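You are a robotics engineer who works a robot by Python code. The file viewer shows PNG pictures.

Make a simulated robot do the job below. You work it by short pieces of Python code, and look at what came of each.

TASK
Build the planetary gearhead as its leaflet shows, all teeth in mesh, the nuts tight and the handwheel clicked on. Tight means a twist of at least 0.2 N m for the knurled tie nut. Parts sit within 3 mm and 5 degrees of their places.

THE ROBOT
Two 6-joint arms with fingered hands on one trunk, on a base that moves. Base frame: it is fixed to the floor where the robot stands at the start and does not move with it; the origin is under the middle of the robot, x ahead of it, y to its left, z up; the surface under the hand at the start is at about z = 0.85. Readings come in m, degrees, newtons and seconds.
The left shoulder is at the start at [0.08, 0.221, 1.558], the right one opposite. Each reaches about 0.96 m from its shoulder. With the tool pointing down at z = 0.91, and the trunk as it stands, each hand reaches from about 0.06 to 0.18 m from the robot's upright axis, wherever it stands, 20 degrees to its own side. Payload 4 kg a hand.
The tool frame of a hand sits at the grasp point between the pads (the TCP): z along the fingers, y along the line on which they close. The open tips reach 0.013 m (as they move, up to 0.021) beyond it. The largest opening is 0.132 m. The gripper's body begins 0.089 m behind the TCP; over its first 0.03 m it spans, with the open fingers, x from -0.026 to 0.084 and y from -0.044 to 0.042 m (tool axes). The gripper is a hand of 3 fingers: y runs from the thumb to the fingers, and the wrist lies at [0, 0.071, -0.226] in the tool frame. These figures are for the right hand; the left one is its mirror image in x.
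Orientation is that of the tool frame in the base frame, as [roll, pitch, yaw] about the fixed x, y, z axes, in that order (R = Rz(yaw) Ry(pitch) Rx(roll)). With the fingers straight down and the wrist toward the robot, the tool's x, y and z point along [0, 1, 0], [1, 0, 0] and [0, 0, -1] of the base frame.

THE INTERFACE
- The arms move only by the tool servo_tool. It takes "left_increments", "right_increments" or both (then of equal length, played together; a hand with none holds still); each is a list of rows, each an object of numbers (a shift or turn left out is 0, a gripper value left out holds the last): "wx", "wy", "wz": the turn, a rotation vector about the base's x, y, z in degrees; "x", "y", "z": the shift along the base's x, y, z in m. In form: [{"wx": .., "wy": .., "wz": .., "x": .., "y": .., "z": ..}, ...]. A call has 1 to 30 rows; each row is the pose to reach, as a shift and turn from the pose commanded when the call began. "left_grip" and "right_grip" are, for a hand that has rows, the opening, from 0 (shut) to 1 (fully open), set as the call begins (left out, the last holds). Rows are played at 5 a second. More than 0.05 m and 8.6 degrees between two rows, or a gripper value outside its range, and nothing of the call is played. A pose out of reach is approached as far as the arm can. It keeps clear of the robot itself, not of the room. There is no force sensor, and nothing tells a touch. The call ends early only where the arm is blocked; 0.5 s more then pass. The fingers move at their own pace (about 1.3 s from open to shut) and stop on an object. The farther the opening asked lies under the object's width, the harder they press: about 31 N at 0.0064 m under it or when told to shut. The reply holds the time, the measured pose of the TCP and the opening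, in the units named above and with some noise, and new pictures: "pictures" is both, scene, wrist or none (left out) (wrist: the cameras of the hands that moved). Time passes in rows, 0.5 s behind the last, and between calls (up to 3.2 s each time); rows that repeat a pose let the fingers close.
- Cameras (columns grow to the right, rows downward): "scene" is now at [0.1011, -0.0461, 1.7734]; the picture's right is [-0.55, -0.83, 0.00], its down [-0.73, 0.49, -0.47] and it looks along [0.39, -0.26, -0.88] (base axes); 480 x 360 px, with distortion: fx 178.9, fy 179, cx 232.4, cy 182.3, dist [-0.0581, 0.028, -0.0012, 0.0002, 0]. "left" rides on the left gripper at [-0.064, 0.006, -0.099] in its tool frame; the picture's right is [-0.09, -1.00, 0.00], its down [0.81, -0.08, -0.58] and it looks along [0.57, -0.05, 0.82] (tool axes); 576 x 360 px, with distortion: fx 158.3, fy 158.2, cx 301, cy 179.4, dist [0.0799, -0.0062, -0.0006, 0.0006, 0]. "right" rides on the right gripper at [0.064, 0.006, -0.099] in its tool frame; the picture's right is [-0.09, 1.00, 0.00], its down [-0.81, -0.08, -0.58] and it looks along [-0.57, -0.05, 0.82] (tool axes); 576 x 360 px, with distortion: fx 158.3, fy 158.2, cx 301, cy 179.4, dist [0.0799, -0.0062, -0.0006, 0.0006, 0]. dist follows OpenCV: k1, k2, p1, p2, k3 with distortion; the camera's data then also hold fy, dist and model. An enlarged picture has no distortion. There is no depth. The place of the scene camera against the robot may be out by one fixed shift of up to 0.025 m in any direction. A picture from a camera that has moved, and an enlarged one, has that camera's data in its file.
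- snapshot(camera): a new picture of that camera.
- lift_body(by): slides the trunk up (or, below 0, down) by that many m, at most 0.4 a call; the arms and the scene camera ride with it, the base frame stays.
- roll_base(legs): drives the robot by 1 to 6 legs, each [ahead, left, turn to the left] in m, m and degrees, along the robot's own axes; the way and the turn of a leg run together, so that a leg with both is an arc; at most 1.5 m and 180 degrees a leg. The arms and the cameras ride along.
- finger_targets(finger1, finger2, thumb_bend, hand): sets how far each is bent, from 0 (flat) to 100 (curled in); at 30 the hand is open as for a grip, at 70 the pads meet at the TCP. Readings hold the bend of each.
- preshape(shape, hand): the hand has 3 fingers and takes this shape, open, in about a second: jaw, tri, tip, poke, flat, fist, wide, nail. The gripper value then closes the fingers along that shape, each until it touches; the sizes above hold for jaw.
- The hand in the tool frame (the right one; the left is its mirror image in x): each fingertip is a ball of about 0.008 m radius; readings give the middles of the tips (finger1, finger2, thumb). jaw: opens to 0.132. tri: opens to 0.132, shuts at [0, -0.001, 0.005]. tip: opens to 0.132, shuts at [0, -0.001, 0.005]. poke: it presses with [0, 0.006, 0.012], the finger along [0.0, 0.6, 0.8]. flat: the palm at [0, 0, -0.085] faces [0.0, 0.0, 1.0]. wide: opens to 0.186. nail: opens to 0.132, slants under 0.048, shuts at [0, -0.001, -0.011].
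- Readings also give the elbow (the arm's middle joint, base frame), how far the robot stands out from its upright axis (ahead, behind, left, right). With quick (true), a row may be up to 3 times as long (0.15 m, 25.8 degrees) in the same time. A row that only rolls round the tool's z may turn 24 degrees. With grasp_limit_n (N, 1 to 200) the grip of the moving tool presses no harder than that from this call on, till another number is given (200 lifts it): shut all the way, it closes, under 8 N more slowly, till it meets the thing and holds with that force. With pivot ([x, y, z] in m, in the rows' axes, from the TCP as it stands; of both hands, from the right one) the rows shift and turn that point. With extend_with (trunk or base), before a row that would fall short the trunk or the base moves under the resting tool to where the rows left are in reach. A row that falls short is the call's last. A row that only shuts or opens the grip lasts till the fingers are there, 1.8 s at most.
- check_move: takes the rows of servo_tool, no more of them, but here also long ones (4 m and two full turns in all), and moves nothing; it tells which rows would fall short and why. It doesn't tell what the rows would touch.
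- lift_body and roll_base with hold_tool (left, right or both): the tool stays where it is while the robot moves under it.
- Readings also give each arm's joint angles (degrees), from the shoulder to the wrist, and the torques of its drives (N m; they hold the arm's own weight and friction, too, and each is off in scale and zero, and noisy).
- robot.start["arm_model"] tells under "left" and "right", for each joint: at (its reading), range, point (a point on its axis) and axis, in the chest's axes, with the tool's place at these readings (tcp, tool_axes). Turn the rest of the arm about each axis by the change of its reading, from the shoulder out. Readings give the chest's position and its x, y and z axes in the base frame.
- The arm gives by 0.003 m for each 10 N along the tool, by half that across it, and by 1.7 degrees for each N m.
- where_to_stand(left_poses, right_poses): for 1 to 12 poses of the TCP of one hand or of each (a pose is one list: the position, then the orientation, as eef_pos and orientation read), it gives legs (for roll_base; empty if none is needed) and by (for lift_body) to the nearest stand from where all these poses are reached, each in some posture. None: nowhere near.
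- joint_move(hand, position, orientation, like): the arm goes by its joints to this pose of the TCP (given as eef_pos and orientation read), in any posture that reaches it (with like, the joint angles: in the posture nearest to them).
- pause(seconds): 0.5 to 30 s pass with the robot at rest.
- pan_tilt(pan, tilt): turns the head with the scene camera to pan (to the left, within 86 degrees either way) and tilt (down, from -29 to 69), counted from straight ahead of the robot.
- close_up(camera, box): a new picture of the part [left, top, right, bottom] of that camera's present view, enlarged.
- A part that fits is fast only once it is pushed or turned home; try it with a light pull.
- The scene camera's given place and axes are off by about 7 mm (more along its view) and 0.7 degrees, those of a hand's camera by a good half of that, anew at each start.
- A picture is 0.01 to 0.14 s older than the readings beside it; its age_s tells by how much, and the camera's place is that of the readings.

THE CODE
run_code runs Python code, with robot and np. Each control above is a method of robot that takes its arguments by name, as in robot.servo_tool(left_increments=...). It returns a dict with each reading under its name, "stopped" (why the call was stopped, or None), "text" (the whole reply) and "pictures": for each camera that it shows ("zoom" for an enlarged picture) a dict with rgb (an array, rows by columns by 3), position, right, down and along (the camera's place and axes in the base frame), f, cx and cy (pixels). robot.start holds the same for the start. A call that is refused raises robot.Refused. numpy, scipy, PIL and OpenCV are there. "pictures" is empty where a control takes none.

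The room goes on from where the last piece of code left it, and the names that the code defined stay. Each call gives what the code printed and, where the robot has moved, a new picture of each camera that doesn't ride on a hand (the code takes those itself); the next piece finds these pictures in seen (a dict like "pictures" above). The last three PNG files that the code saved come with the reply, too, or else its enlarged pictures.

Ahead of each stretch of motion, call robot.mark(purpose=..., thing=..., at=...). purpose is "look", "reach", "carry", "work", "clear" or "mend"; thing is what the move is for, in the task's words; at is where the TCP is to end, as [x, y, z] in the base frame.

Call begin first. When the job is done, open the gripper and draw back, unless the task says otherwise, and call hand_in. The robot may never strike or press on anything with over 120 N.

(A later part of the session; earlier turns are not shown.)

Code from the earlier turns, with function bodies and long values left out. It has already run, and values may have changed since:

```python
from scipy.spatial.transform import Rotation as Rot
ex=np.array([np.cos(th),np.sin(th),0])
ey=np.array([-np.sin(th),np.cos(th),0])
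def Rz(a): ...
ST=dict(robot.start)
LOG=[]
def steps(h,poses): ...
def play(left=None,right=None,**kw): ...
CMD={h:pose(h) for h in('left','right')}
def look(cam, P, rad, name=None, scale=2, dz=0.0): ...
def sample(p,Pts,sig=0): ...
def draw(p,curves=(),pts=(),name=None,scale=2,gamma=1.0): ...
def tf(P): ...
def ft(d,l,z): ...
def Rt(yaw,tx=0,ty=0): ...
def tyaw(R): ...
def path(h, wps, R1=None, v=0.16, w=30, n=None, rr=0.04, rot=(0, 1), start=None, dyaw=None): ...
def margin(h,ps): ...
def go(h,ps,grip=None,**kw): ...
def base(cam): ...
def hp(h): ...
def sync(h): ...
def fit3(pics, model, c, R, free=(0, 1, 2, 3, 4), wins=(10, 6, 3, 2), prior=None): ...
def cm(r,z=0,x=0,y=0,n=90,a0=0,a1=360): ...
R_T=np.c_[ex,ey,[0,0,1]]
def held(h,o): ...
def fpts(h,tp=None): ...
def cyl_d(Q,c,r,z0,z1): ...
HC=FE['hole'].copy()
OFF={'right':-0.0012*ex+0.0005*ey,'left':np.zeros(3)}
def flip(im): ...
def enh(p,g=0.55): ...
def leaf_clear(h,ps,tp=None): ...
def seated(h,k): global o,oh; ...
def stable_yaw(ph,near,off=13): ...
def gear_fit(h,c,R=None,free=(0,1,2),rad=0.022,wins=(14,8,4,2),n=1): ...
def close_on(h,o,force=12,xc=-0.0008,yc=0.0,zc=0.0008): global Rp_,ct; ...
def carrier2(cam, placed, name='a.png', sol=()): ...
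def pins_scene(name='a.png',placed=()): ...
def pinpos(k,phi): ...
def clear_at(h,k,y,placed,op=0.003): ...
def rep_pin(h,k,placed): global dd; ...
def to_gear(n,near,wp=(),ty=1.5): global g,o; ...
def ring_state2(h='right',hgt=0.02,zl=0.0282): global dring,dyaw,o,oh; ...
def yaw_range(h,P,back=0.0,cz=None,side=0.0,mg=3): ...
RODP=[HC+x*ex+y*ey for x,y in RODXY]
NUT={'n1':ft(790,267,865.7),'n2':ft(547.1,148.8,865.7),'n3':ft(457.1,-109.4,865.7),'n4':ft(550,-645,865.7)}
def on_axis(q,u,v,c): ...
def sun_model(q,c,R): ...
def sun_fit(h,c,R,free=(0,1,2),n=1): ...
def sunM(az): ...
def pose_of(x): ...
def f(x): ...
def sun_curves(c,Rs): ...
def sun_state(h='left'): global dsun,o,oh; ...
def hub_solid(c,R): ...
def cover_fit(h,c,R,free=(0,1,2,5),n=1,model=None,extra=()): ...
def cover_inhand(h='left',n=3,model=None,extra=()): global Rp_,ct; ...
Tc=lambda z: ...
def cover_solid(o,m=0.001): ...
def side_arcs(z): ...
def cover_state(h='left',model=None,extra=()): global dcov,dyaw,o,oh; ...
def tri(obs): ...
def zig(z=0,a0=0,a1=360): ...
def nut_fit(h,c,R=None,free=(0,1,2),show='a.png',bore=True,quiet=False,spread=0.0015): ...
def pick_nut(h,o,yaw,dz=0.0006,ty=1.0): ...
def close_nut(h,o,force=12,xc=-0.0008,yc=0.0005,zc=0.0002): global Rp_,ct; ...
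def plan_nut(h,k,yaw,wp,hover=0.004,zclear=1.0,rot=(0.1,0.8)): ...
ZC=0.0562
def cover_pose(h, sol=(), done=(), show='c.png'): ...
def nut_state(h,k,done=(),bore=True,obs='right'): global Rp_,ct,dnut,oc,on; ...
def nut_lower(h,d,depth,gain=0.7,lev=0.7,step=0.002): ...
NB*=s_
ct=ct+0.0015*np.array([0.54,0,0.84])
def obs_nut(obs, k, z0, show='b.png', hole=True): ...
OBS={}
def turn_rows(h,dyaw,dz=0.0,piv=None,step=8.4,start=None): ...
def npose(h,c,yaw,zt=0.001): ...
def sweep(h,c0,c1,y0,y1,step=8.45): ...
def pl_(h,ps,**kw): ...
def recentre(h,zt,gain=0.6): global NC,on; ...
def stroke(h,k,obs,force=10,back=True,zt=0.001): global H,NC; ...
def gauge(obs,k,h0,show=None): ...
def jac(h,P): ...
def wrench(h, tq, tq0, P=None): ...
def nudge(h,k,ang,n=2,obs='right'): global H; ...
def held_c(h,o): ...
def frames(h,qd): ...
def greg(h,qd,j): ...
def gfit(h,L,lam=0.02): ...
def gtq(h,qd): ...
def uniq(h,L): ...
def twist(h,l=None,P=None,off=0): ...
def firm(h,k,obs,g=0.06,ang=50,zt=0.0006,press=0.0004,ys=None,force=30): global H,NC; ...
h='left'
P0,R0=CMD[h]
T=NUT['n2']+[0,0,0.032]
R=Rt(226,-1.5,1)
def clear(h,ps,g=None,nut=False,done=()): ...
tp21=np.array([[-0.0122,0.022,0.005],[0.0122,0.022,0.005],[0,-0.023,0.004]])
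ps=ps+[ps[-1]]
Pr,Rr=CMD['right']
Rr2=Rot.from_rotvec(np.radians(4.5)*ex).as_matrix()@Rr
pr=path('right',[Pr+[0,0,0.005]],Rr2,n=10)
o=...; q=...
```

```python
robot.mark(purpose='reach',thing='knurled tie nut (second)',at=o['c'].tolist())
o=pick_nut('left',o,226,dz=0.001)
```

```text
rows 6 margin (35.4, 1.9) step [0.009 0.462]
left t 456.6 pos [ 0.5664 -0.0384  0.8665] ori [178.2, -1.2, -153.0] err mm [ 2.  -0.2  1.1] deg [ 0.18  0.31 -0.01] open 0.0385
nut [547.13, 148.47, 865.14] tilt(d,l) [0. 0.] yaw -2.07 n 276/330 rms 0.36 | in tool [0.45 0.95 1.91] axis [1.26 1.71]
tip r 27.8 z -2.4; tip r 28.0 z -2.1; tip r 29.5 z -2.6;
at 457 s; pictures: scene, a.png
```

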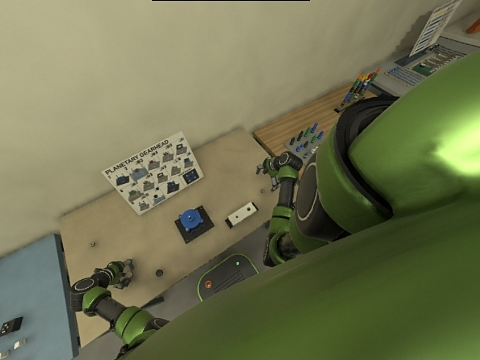

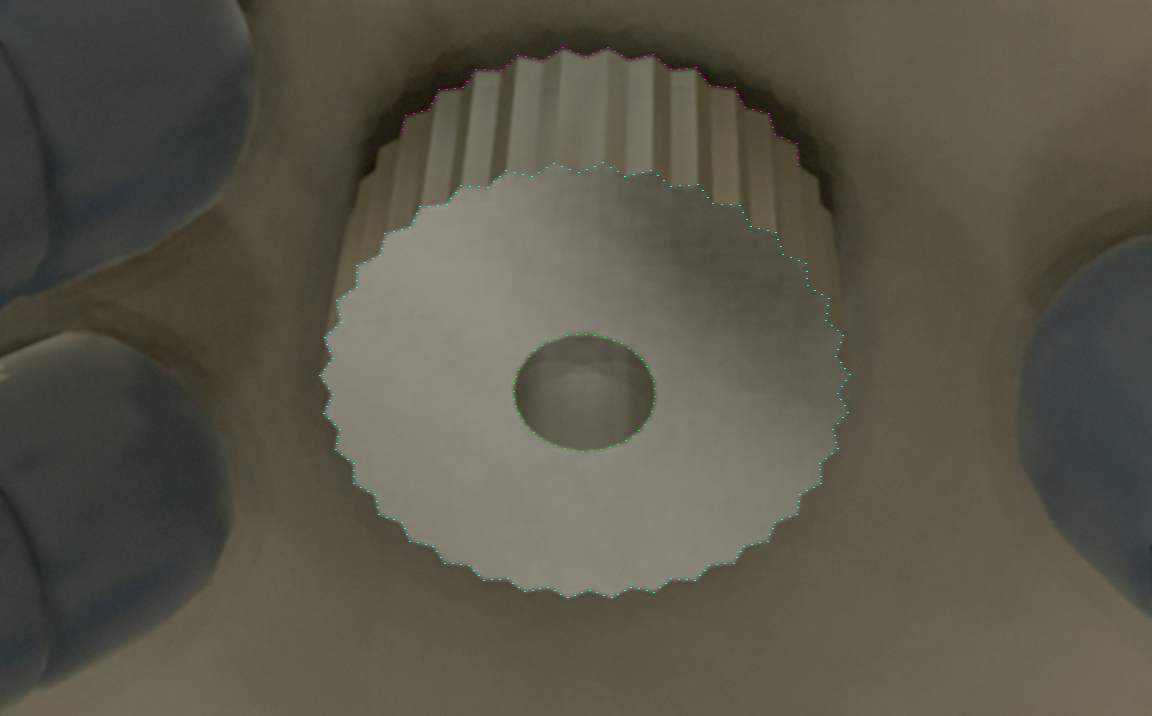

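```python
o=close_nut('left',o); print(ST['left_fingertips'],ct)
ps=plan_nut('left',1,226,[np.r_[CMD['left'][0][:2],0.93],ft(552,-60,1008-14+14)],zclear=1.003)
print([ (tf(p).round(0).tolist(),round(tyaw(R_)%360)) for p,R_ in ps])
```

```text
rows 4 margin (39.4, 0.6) step [0.002 0.   ]
left t 458.1 pos [ 0.564  -0.0388  0.8656] ori [178.3, -1.2, -153.0] err mm [ 0.5 -0.5  1.5] deg [ 0.09  0.27 -0.  ] open 0.0189
nut [546.47, 147.4, 865.68] tilt(d,l) [0.17 1.18] yaw -2.31 n 222/276 rms 0.39 | in tool [-0.16 -0.12  0.19] axis [0.3  2.34]
tip r 19.1 z -4.2; tip r 20.0 z -3.7; tip r 17.5 z -3.0; 
[[-0.0122, 0.0145, 0.0049], [0.0119, 0.0156, 0.0046], [0.0, -0.0177, 0.0025]] [-0.00016154 -0.00011984  0.00019084]
17 shaft 9.8 hub 13.0 rods/nuts [np.float64(42.8), np.float64(43.5), np.float64(58.2)] body 13.5 leaf 243.8 (6.7, 8.2) (np.float64(0.035150485683394836), np.float64(0.14171157395186285))
[([546.0, 147.0, 870.0], 226), ([546.0, 147.0, 883.0], 226), ([546.0, 147.0, 905.0], 226), ([546.0, 137.0, 933.0], 226), ([547.0, 104.0, 946.0], 226), ([548.0, 71.0, 959.0], 226), ([549.0, 38.0, 971.0], 226), ([550.0, 6.0, 983.0], 226), ([551.0, -27.0, 996.0], 226), ([552.0, -61.0, 1006.0], 226), ([554.0, -96.0, 1007.0], 226), ([556.0, -131.0, 1005.0], 226), ([558.0, -162.0, 1004.0], 226), ([559.0, -182.0, 998.0], 226), ([560.0, -186.0, 986.0], 226), ([560.0, -187.0, 982.0], 226), ([560.0, -187.0, 982.0], 226)]
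at 458 s; pictures: scene, a.png
```

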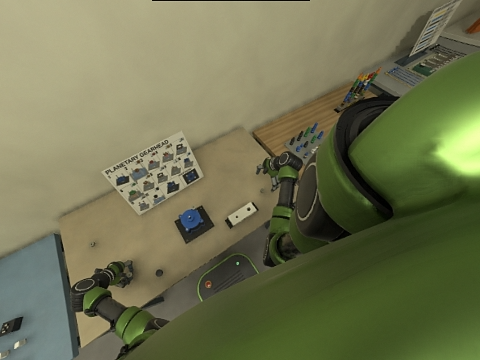

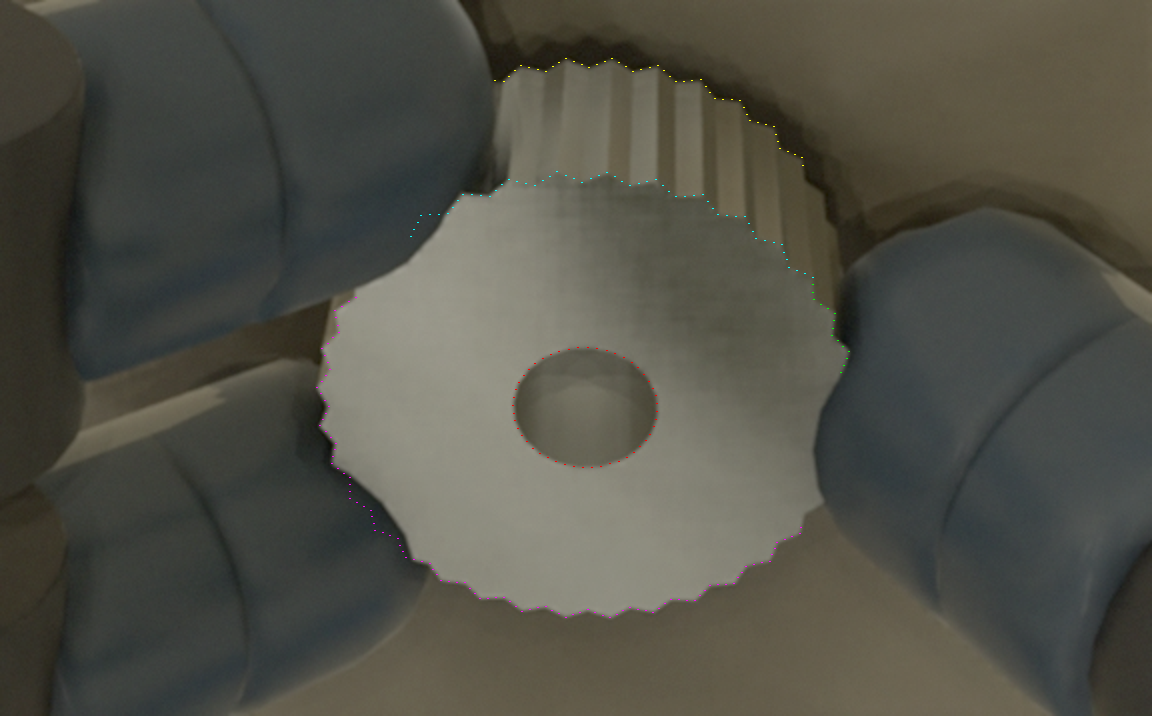

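```python
i0=[i for i,l in enumerate(LOG) if abs(l['left_opening']-0.029)<0.003 and l['time']>380]
print([LOG[i]['left_fingertips'] for i in i0[-3:]],[LOG[i]['left_opening'] for i in i0[-3:]])
tpo=np.array(LOG[i0[-1]]['left_fingertips'])
for k in (3,1,0):
    for z in (0.9713,0.967):
        F,rr=fpts('left',tpo)
        print(k,z,[(y,round(1e3*(cyl_d(p+F@R_.T,HC,0.005,0.9,0.9836)-rr).min(),1),round(1e3*(cyl_d(p+F@R_.T,HC,0.018,0.9,0.967)-rr).min(),1)) for y in range(126,236,10) for p,R_ in [npose('left',np.r_[RODP[k][:2],z],y)]].__repr__().replace('np.float64',''))
```

```text
[[[-0.0119, 0.0207, 0.0049], [0.0113, 0.0208, 0.0049], [-0.0003, -0.0232, 0.0043]], [[-0.0122, 0.0214, 0.0052], [0.0122, 0.0216, 0.0054], [-0.0006, -0.0229, 0.0043]], [[-0.0113, 0.0218, 0.0051], [0.0123, 0.0212, 0.0051], [-0.0007, -0.0238, 0.0038]]] [0.0292, 0.0281, 0.0282]
3 0.9713 [(126, (37.7), (24.7)), (136, (33.4), (20.4)), (146, (29.1), (16.1)), (156, (25.1), (12.1)), (166, (20.3), (8.5)), (176, (14.4), (5.3)), (186, (8.7), (2.9)), (196, (4.3), (1.8)), (206, (2.5), (2.1)), (216, (4.1), (3.6)), (226, (6.7), (4.7))]
3 0.967 [(126, (37.7), (24.7)), (136, (33.4), (20.4)), (146, (29.1), (16.1)), (156, (25.1), (12.1)), (166, (20.3), (7.8)), (176, (14.2), (3.9)), (186, (8.3), (0.9)), (196, (3.6), (-0.7)), (206, (1.5), (-0.6)), (216, (3.0), (0.8)), (226, (5.7), (2.1))]
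1 0.9713 [(126, (31.2), (18.2)), (136, (35.5), (22.5)), (146, (39.8), (26.8)), (156, (36.9), (24.0)), (166, (31.8), (19.6)), (176, (25.5), (15.0)), (186, (18.8), (10.5)), (196, (12.3), (6.5)), (206, (6.3), (3.5)), (216, (2.1), (1.8)), (226, (1.2), (1.4))]
1 0.967 [(126, (31.2), (18.2)), (136, (35.5), (22.5)), (146, (39.8), (26.8)), (156, (36.9), (23.9)), (166, (31.8), (19.2)), (176, (25.4), (14.1)), (186, (18.4), (9.0)), (196, (11.5), (4.4)), (206, (5.2), (0.9)), (216, (0.6), (-1.1)), (226, (-0.6), (-1.5))]
0 0.9713 [(126, (2.1), (1.8)), (136, (1.2), (1.4)), (146, (3.9), (2.4)), (156, (9.1), (4.8)), (166, (15.4), (8.4)), (176, (22.0), (12.7)), (186, (28.6), (17.3)), (196, (34.5), (21.9)), (206, (39.1), (26.1)), (216, (37.7), (24.7)), (226, (33.4), (20.4))]
0 0.967 [(126, (0.6), (-1.1)), (136, (-0.6), (-1.5)), (146, (2.5), (-0.3)), (156, (8.2), (2.5)), (166, (14.9), (6.6)), (176, (21.8), (11.4)), (186, (28.6), (16.6)), (196, (34.5), (21.6)), (206, (39.1), (26.1)), (216, (37.7), (24.7)), (226, (33.4), (20.4))]
at 458 s; pictures: none, as the robot has not moved
```

```python
robot.mark(purpose='carry',thing='knurled tie nut (second) to its tie rod',at=ps[-1][0].tolist())
go('left',ps); nut_state('left',1,done=(3,))
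```

```text
rows 17 margin (6.7, 8.2) step [0.035 0.142]
left t 461.9 pos [ 0.4687 -0.3599  0.9805] ori [177.8, -0.1, -153.0] err mm [ 0.2 -1.2 -1.2] deg [-0.03 -0.24 -0.01] open 0.0189
nut [560.87, -187.5, 980.53] tilt(d,l) [-0.05  0.2 ] yaw -1.13 n 205/265 rms 0.39 | in tool [-0.32 -0.04  0.46] axis [0.01 2.37]
tip r 18.9 z -3.8; tip r 20.0 z -3.5; tip r 17.6 z -2.8; 
cover [599.19, -226.05, 950.59] tilt(d,l) [0. 0.] yaw 0.00 n 165/225 rms 0.29
nut bottom - rod top [-0.13  0.32  5.34] nut top over cover 29.94 hand yaw 225.9 cmd [ 559.7  -186.61  981.7 ] [-0.41, 4.87, 0.57, 5.99, 0.2, 0.61, 0.14]
at 462 s; pictures: scene, a.png, c.png, b.png
```

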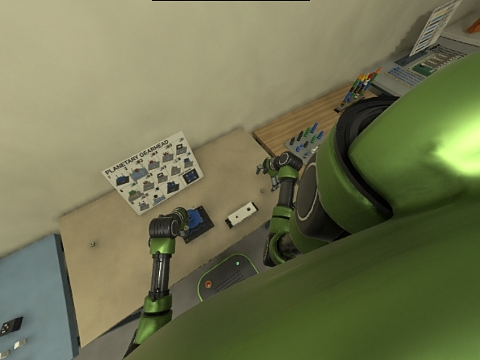

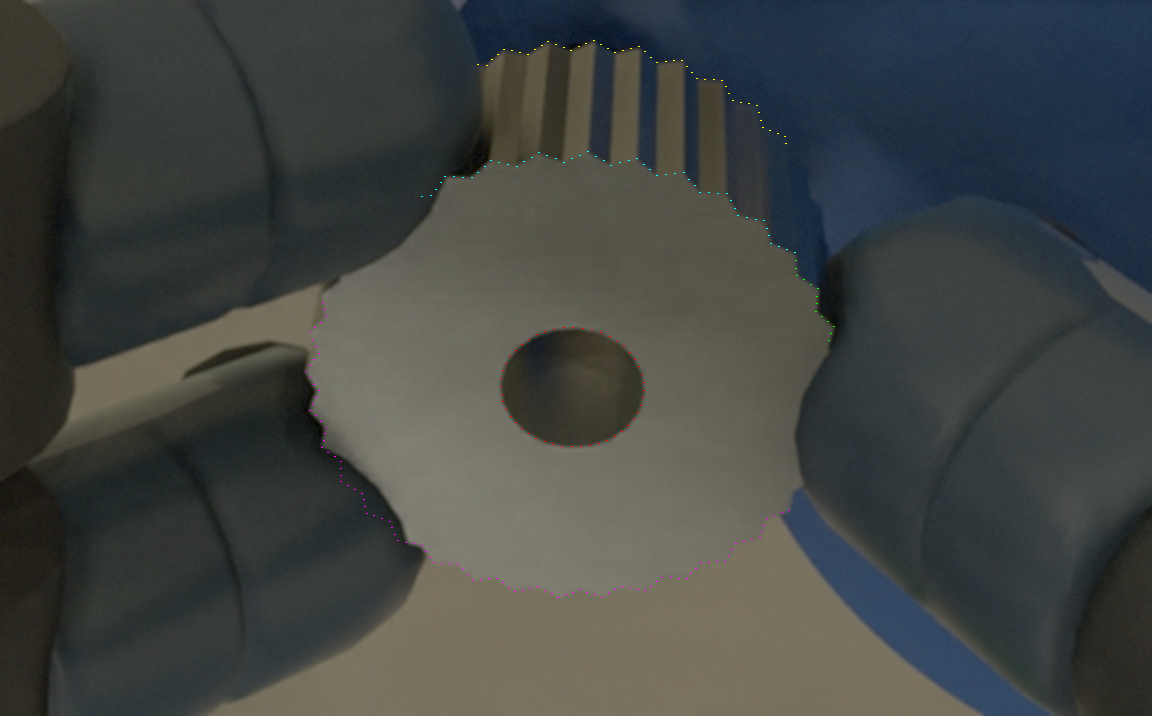

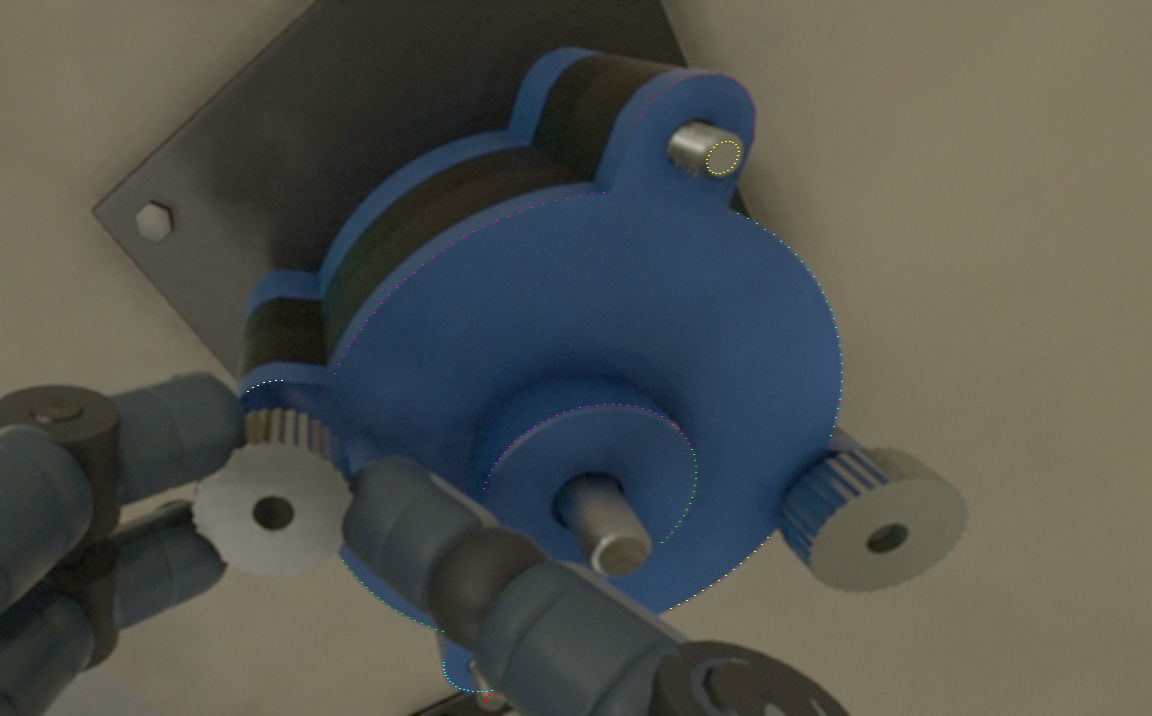

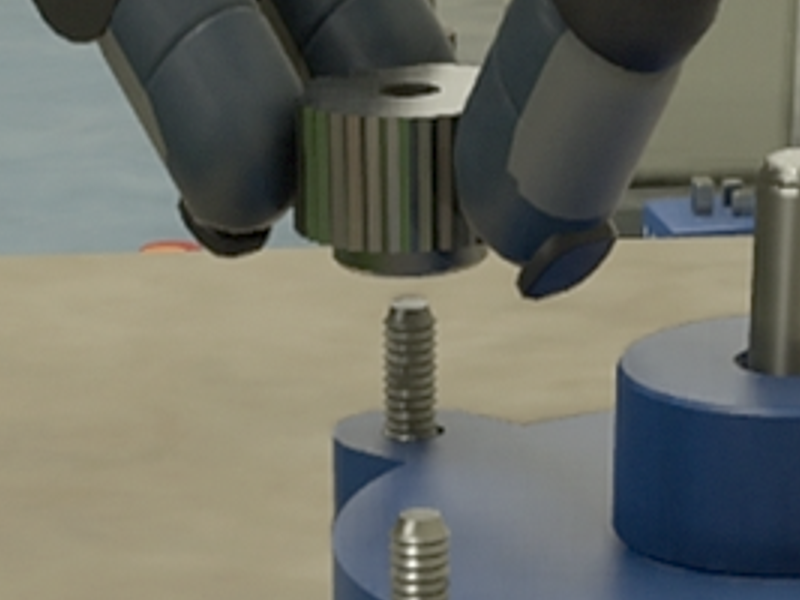

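```python
nut_lower('left',dnut,0.0085,gain=0.7,lev=0.0,step=0.002); nut_state('left',1,done=(3,)); print(twist('left').round(2))
```

```text
rows 6 margin (7.0, 0.4) step [0.002 0.   ]
left t 463.5 pos [ 0.4686 -0.3593  0.9715] ori [177.8, -0.1, -153.0] err mm [ 0.1 -0.4 -1.7] deg [-0.03 -0.24 -0.01] open 0.0189
nut [560.51, -186.68, 971.86] tilt(d,l) [-0.31  0.31] yaw -0.95 n 202/269 rms 0.39 | in tool [-0.43 -0.02  0.35] axis [0.1 2.6]
tip r 18.8 z -3.9; tip r 20.0 z -3.5; tip r 17.6 z -3.0; 
cover [598.98, -225.69, 950.33] tilt(d,l) [0. 0.] yaw 0.00 n 160/220 rms 0.28
nut bottom - rod top [-0.21  0.75 -3.07] nut top over cover 21.53 hand yaw 226.0 cmd [ 559.79 -186.83  973.2 ] [-0.03, 5.82, 0.61, 6.05, 0.17, 0.62, 0.06]
[ 0.28 -0.32  0.07  0.01  0.01 -0.03]
at 463 s; pictures: scene, a.png, c.png, b.png
```

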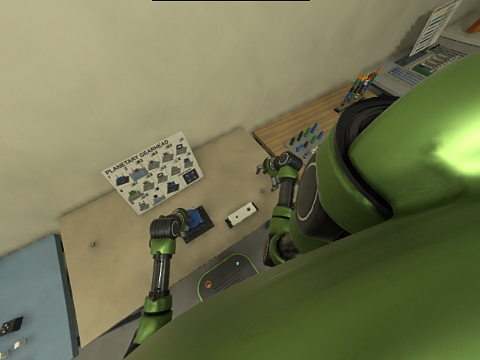

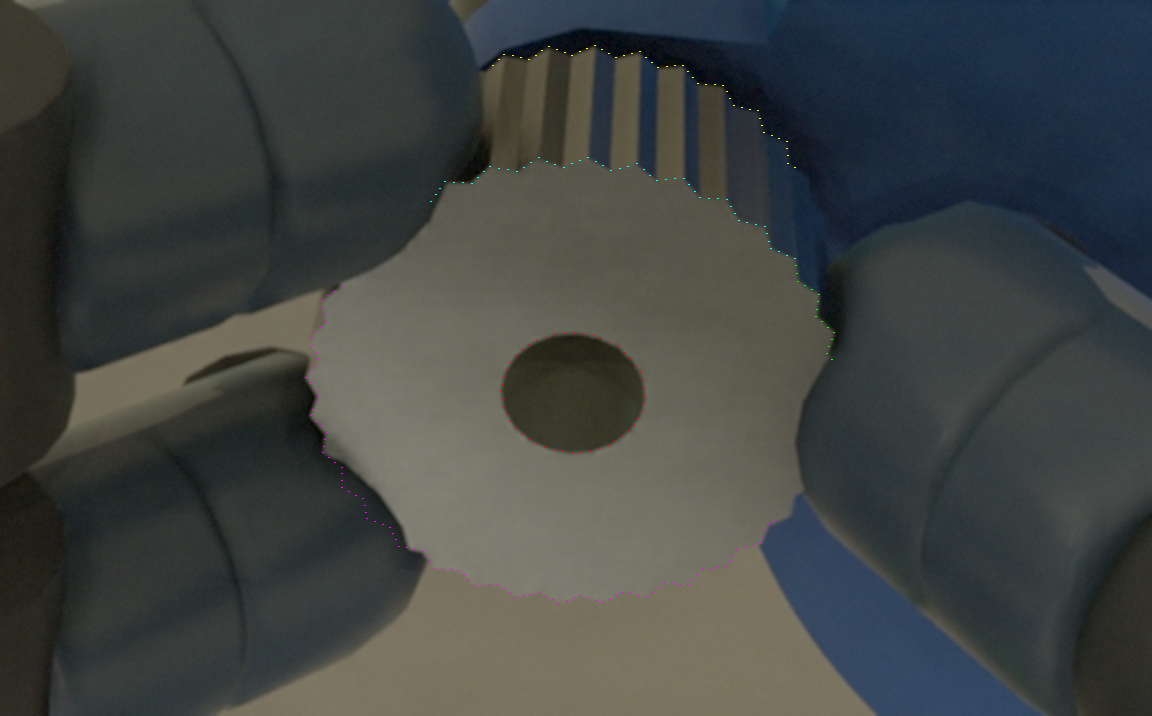

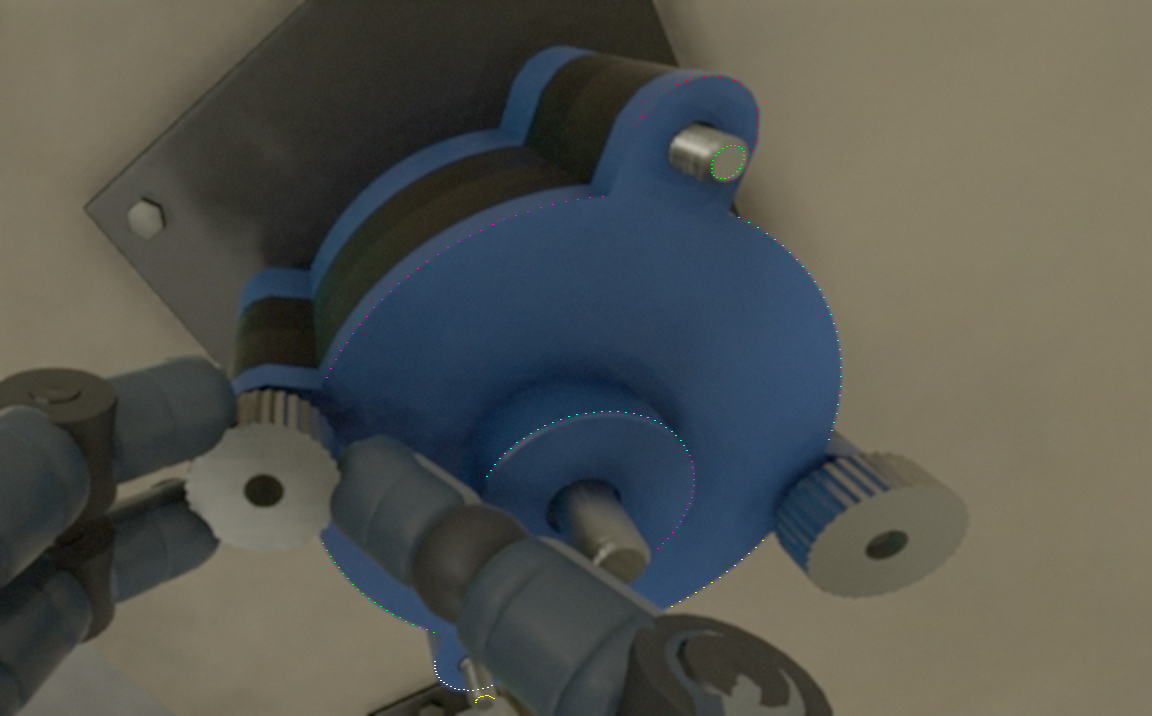

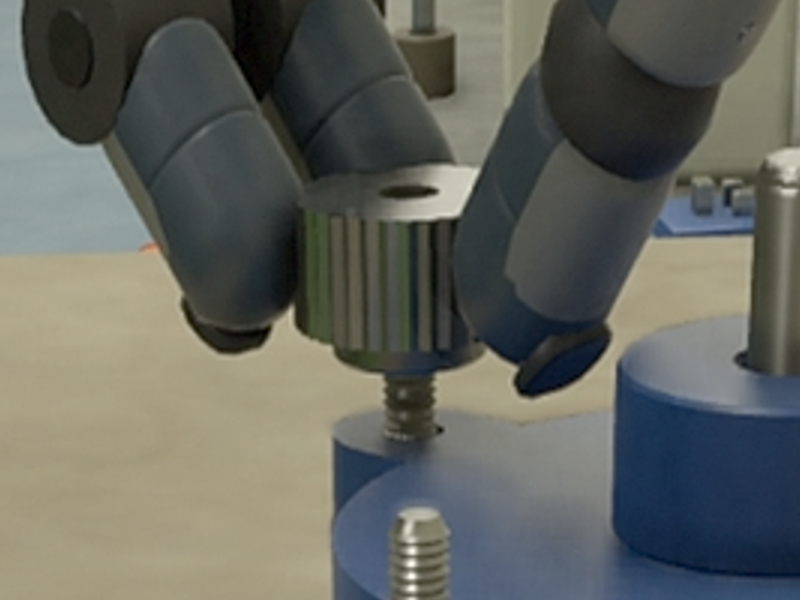

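```python
KREF={1:2,0:2,3:3}
def gauge(obs,k,h0,show=None):
    kr=KREF.get(k,k) if obs=='right' else KREFL.get(k,k)
    q=look(obs,(RODP[k]+RODP[kr])/2+[0,0,0.066],0.02); qq=enh(q,0.7); v=q['position']-RODP[kr]; a=np.degrees(np.arctan2(v@ey,v@ex)); Rv=Rz(np.radians(a))@R_T
    c=OBS.get((obs,kr),RODP[kr]+OFF[obs]+[0,0,ZC]); Rl=lambda z:cm(0.009,z,n=40,a0=-60,a1=60)
    blue=lambda P_:(lambda I:(I[...,2]-I[...,0]))(sample(q,P_))
    b=max((np.nanmean(blue(c+y*Rv[:,1]+[0,0,z]+Rl(-0.0076)@Rv.T)-blue(c+y*Rv[:,1]+[0,0,z]+Rl(-0.0084)@Rv.T)),z,y) for z in np.arange(-0.004,0.0041,0.0001) for y in np.arange(-0.002,0.0021,0.0005))
    ce=c+b[2]*Rv[:,1]+[0,0,b[1]]; fe=fit3([qq],[(Rl(-0.008),0)],ce,Rv,free=(2,),wins=(2,2)); ce=fe['c']; OBS[(obs,kr)]=ce; ck=ce+RODP[k]-RODP[kr]
    def sc(z,y):
        C=ck+[0,0,z]+y*Rv[:,1]; f=lambda r:sample(q,C+cm(r,n=24)@Rv.T).sum(-1); return np.median(f(NB*1.45)-f(NB*0.65))+0.3*np.mean(f(NB*1.15)-f(NB*0.88))
    b=max((sc(z,y),z,y) for z in h0+np.arange(-0.002,0.0021,0.0001) for y in np.arange(-0.003,0.0031,0.00025))
    fh=fit3([qq],[(cm(NB,n=40),0)],ck+[0,0,b[1]]+b[2]*Rv[:,1],Rv,free=(2,),wins=(2,2)); H=fh['c'][2]-ce[2]
    if show:
        im=flip(draw(qq,fh['curves']+[ce+Rl(-0.008)@Rv.T],scale=3)); im.crop((364,137,1364,937)).save(show)
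    return H,fe['n'],fh['n']
KREFL={}
OBS.clear(); print(gauge('right',1,0.0215,'c.png'),gauge('right',3,0.0138))
robot.mark(purpose='work',thing='knurled tie nut (second): start it on the thread and run it down',at=(CMD['left'][0]-[0,0,0.008]).tolist())
nut_lower('left',dnut,0.0042,gain=0.5,lev=0.0,step=0.0015); nut_state('left',1,done=(3,),obs=None); print(twist('left').round(2),gauge('right',1,0.018,'b.png'))
print(yaw_range('left',RODP[1]+[0,0,0.07],mg=1.5))
```

```text
(np.float64(0.0205747990970796), 40, 26) (np.float64(0.014011107043729432), 38, 38)
rows 4 margin (7.2, 0.3) step [0.001 0.   ]
left t 464.5 pos [ 0.4674 -0.3594  0.9689] ori [177.8, -0.1, -153.0] err mm [-1.  -0.1 -0.1] deg [-0.03 -0.24 -0.01] open 0.0192
nut [560.07, -187.47, 969.63] tilt(d,l) [0.19 0.04] yaw -0.98 n 191/268 rms 0.39 | in tool [-0.35 -0.2  -0.2 ] axis [-0.12  2.01]
tip r 18.3 z -4.6; tip r 20.1 z -4.3; tip r 17.4 z -3.3; 
cover [598.54, -225.89, 950.69] tilt(d,l) [0. 0.] yaw 0.00 n 165/220 rms 0.30
nut bottom - rod top [-0.34  0.22 -5.66] nut top over cover 18.94 hand yaw 226.0 cmd [ 559.9  -187.21  969.  ] [-0.16, 3.25, 0.82, 4.77, -0.13, 0.25, 0.05]
[ 0.27  1.17 -2.84  0.   -0.01  0.05] (np.float64(0.01787610357990388), 40, 27)
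[(-114, 102), (126, 102)]
at 464 s; pictures: scene, a.png, c.png, b.png
```

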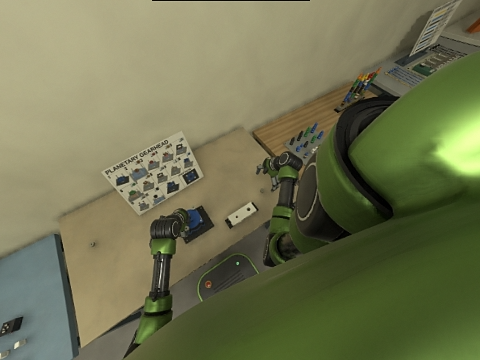

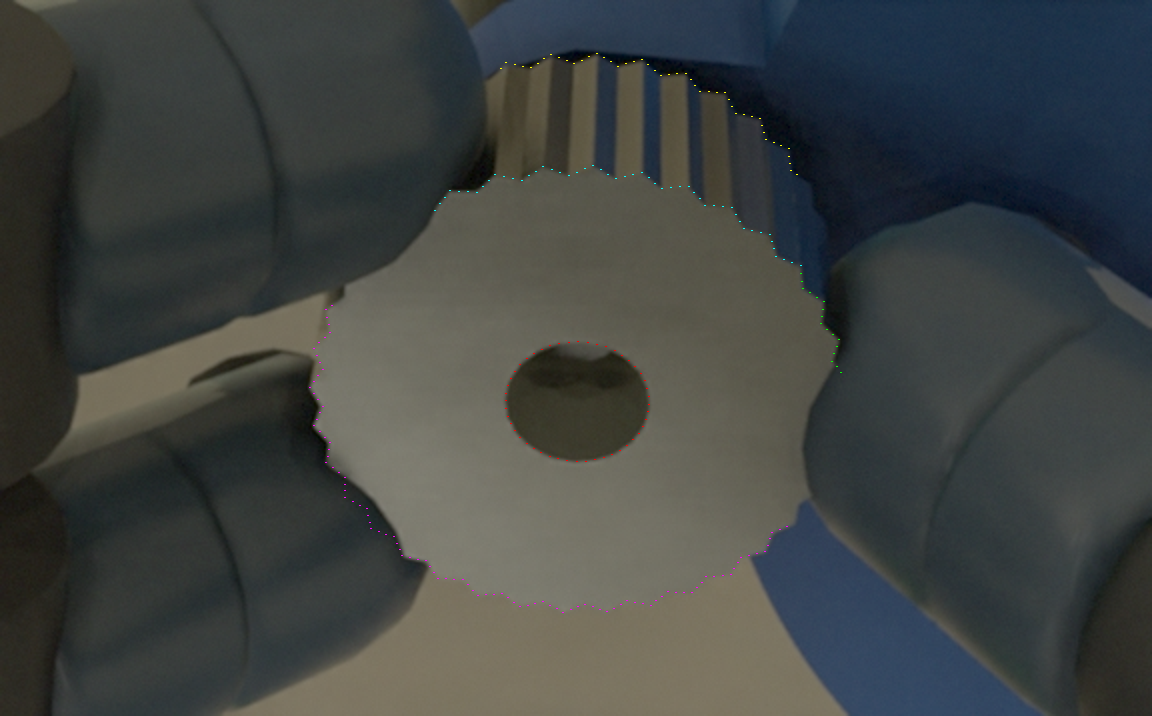

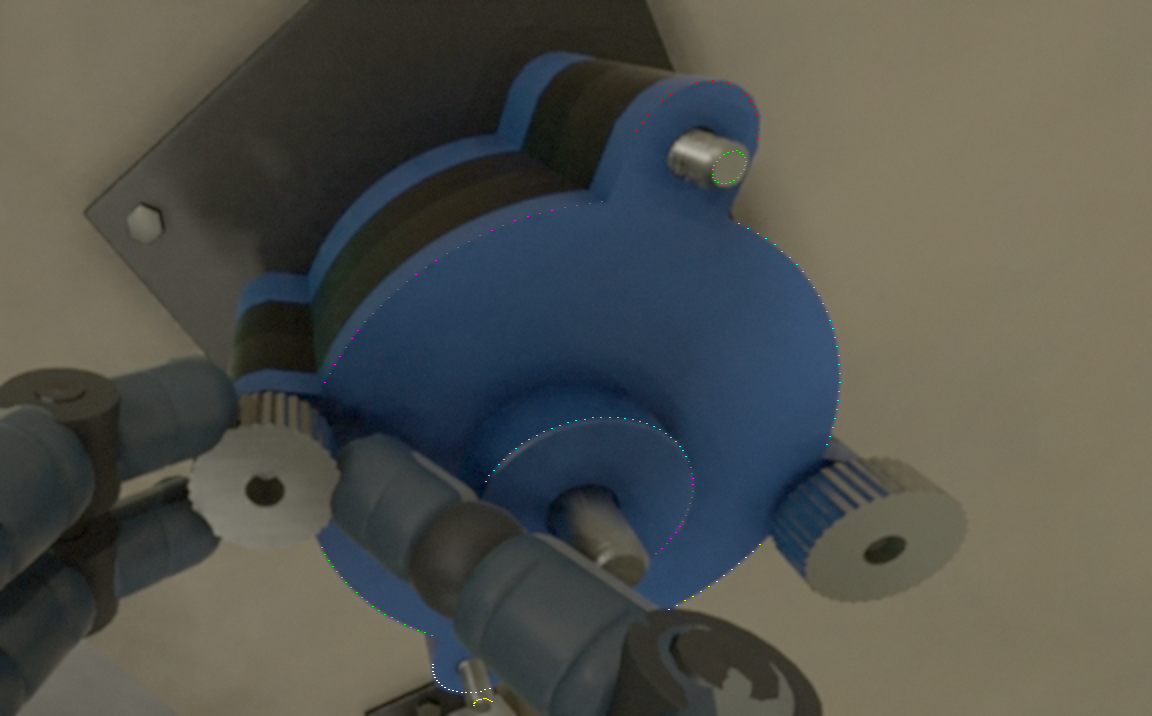

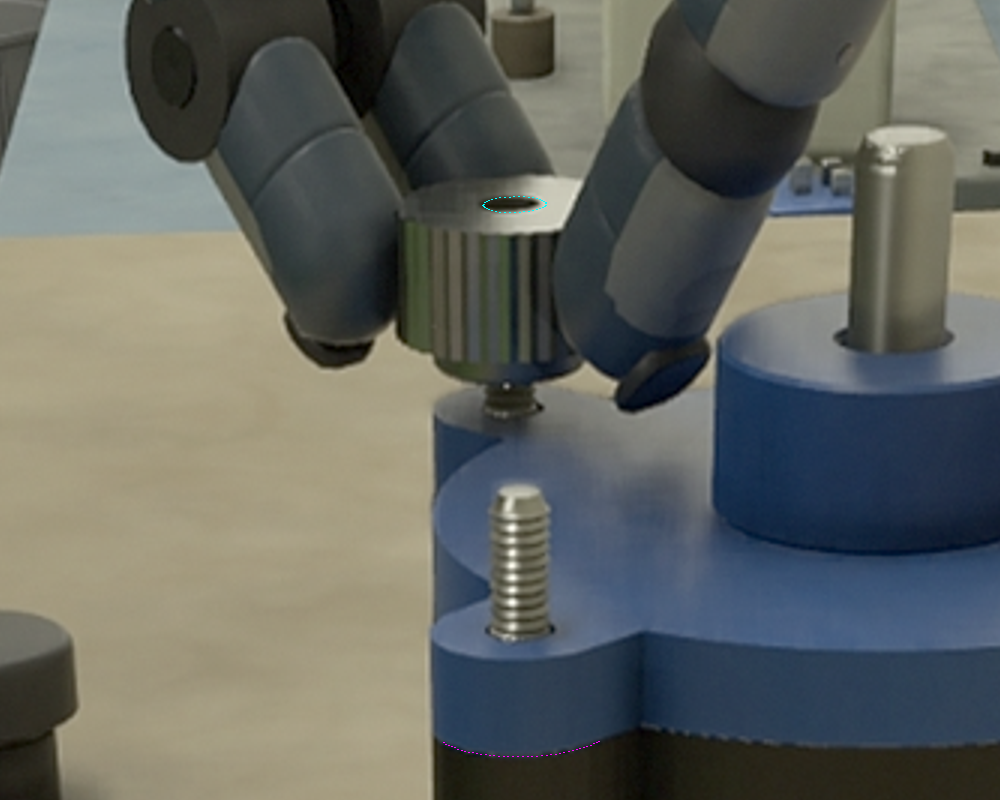

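```python
h='left'; H=0.01788
ps=turn_rows(h,-98,-0.0001); print(margin(h,ps),steps(h,ps))
if margin(h,ps)[0]>0.8:
    pl_(h,ps); print(twist(h).round(2),gauge('right',1,H,'b.png'))
    P,R=hp(h); on=nut_fit(h,P+R@ct,R_T); print(tyaw(R)%360,tyaw(CMD[h][1])%360)
```

```text
(4.2, 10.6) (np.float64(5.844222176337456e-05), np.float64(8.166666666666679))
[ 3.23 -0.56 -3.43  0.01 -0.   -0.1 ] (np.float64(0.017524967988270523), 40, 38)
nut [558.68, -187.76, 968.93] tilt(d,l) [0. 0.] yaw 3.73 n 193/262 rms 0.39 | in tool [-0.62 -0.79 -0.61] axis [-0.08  1.89]
tip r 18.6 z -5.0; tip r 18.7 z -3.5; tip r 16.8 z -3.7; 
127.99743282374499 128.00605001442415
at 468 s; pictures: scene, b.png, a.png
```

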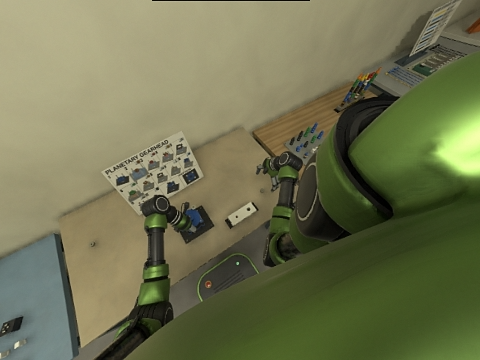

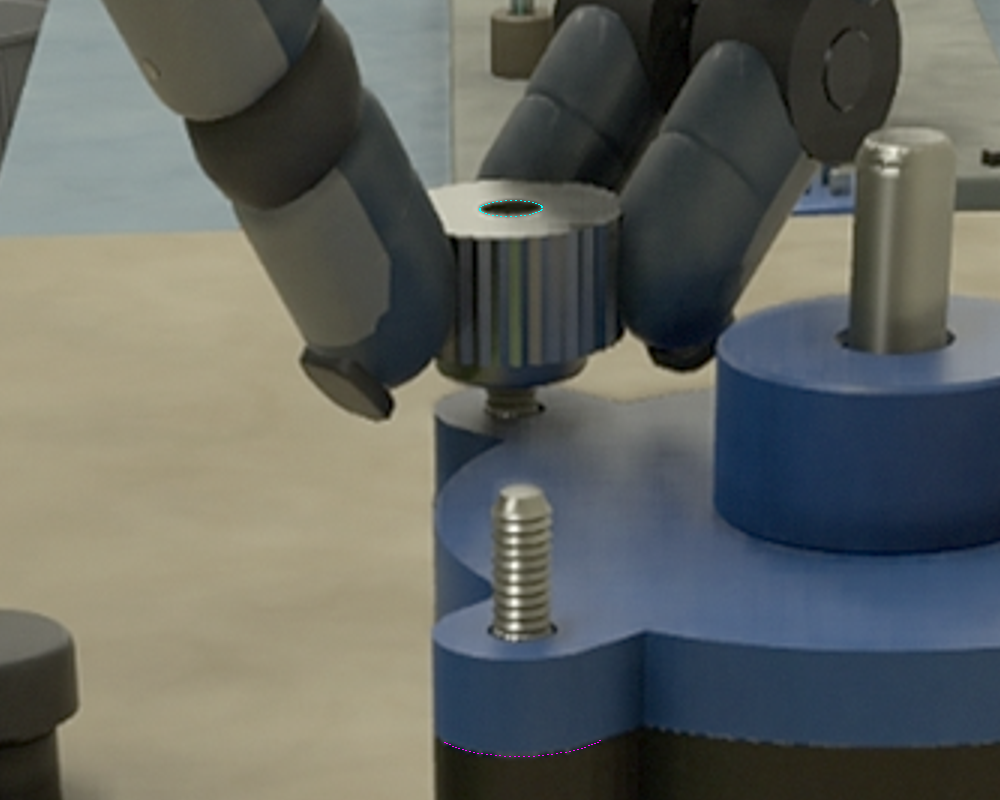

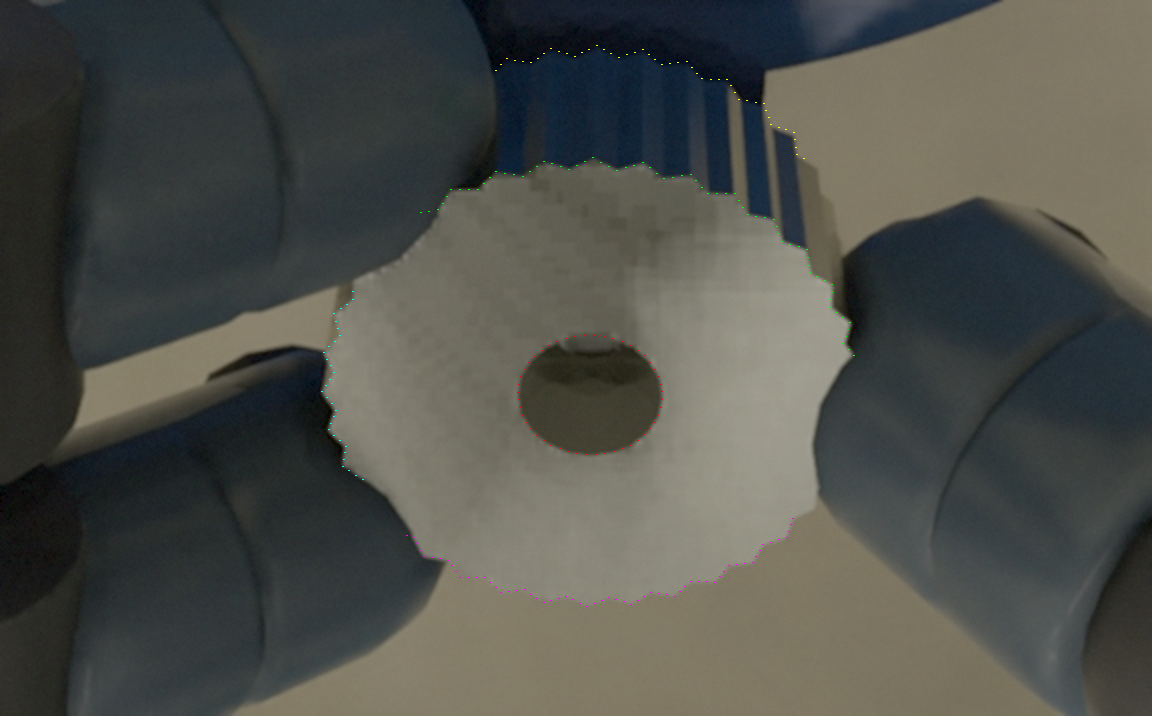

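```python
H=0.017525; c_,_=held(h,on); NC=CMD[h][0]+CMD[h][1]@c_+[0,0,0.001]; print(tf(NC)); Y0,Y1=226,126
pl_(h,[CMD[h]]+sweep(h,NC,NC,128,Y0),grip=0.205)
print(gauge('right',1,H,'b.png')); P,R=hp(h); on=nut_fit(h,P+R@np.array([0,0,0.001]),R_T); print(ST['left_fingertips'],twist(h).round(2))
q=look(h,HC+[0,0,0.07],0.05); draw(enh(q,0.6),name='c.png')
```

```text
[ 559.97 -187.69  970.47]
(np.float64(0.017596252382519273), 40, 39)
nut [560.35, -187.22, 969.77] tilt(d,l) [0. 0.] yaw 3.75 n 276/330 rms 0.37 | in tool [-0.92 -0.23  0.39] axis [1.03 1.93]
tip r 25.1 z -5.2; tip r 26.1 z -3.5; tip r 22.4 z -4.2; 
[[-0.0122, 0.0221, 0.0061], [0.0122, 0.0222, 0.0049], [0.0007, -0.0227, 0.0039]] [-0.15  0.84  1.35  0.01 -0.    0.11]
at 472 s; pictures: scene, b.png, a.png, c.png
```

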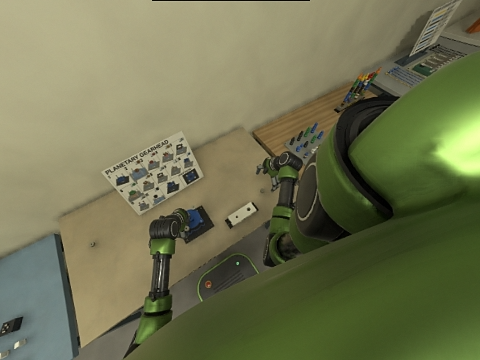

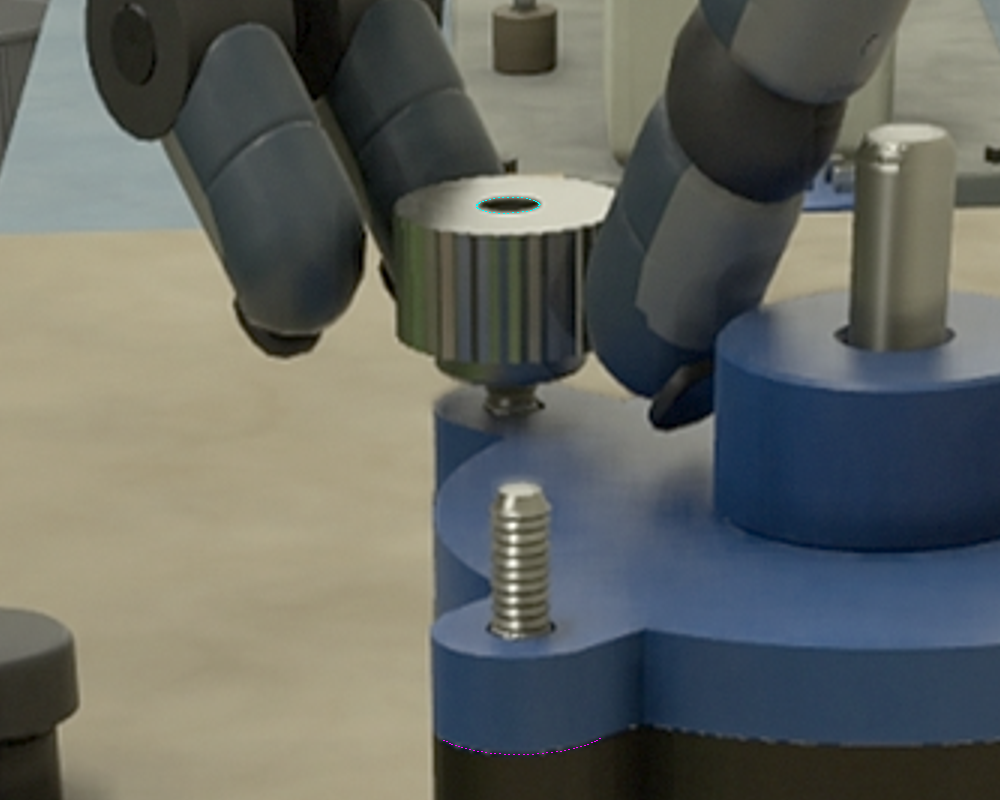

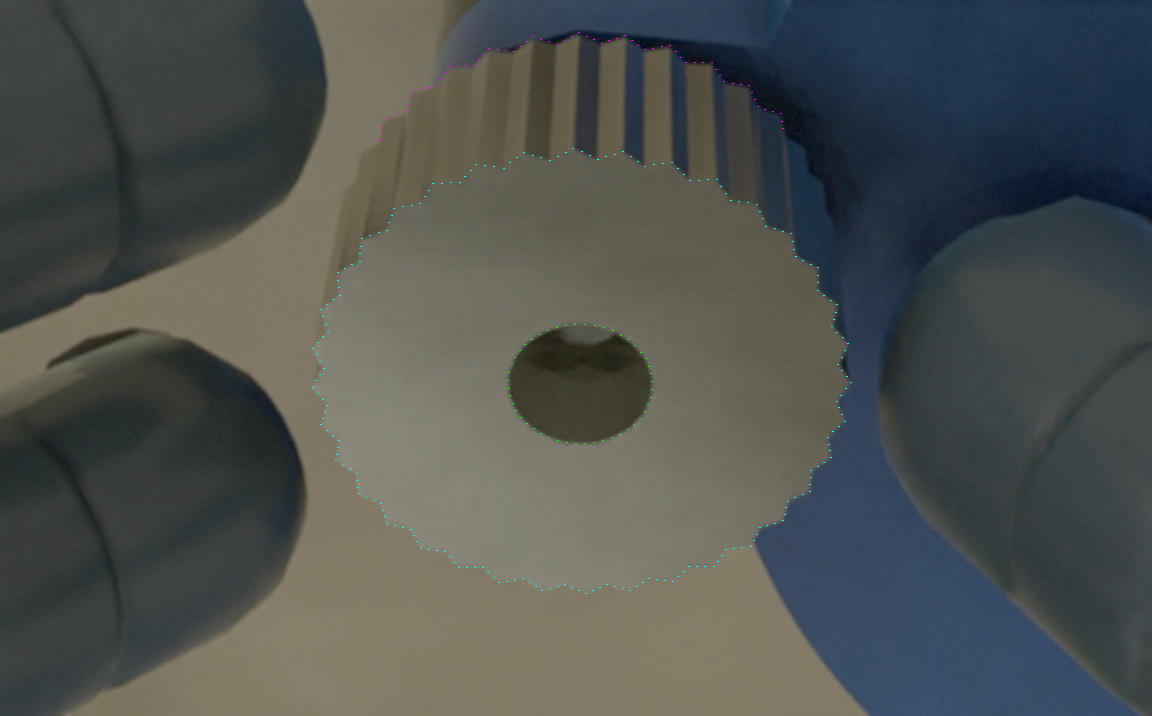

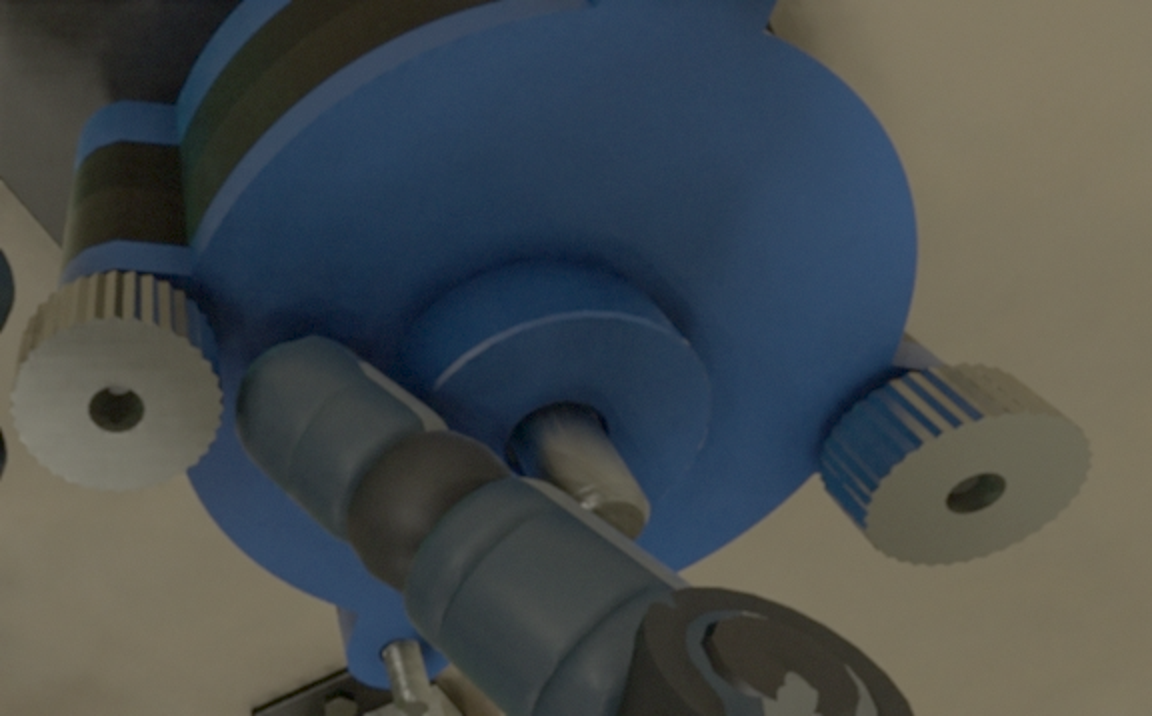

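```python
def run_down(h,k,obs,n,Hstop,y0f,y1f=None,zt=0.0013,g=0.205):
    global Y0,Y1
    for i in range(n):
        if y1f: Y1=y1f(H)
        adv=stroke(h,k,obs,force=10,back=False,zt=zt); w=twist(h); exp=(Y0-Y1)/360*1e-3
        print('   twist %.2f fz %.1f adv %.2f of %.2f'%(w[5],w[2],adv*1e3,exp*1e3))
        if w[5]<-0.18 or adv<0.3*exp or H<Hstop: print('stop, still gripping'); return False
        Y0=y0f(H); pl_(h,[CMD[h]]+sweep(h,NC,NC,Y1,Y0),grip=g)
    return True
H=0.01756
y0f=lambda H_: 226 if H_>0.0167 else (210 if H_>0.0145 else 202)
run_down(h,1,'right',5,0.0138,y0f)
```

```text
t 476 H 17.36 (-0.20) n 40/36 start [-0.9 -0.2  0.4] end [-0.7 -0.3  0.3] lag 4.8 open 16.4 tq [6.78, 0.19, 0.45, -0.19]
   twist -0.11 fz 1.5 adv 0.20 of 0.28
t 484 H 17.13 (-0.23) n 40/36 start [-0.4 -0.   1.1] end [ 0.1 -0.4  1.1] lag 1.7 open 15.3 tq [5.94, -0.16, -0.22, 0.14]
   twist -0.09 fz 0.8 adv 0.23 of 0.28
t 492 H 16.79 (-0.34) n 39/38 start [-0.1  0.4  0.1] end [0.5 0.3 0.2] lag 3.0 open 14.4 tq [6.16, 0.21, 0.11, -0.07]
   twist -0.12 fz 0.6 adv 0.34 of 0.28
t 500 H 16.52 (-0.27) n 40/37 start [ 0.  -0.7  1.5] end [ 0.3 -0.1  1.2] lag 4.2 open 14.1 tq [5.08, -0.01, 0.08, 0.0]
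   twist -0.09 fz -2.6 adv 0.27 of 0.28
t 508 H 16.35 (-0.18) n 40/38 start [ 0.5 -0.6  1.6] end [ 0.3 -0.3  1. ] lag 1.8 open 14.7 tq [6.23, -0.09, 0.47, -0.13]
   twist -0.09 fz -0.3 adv 0.18 of 0.23
at 512 s; pictures: scene, b.png, a.png
```

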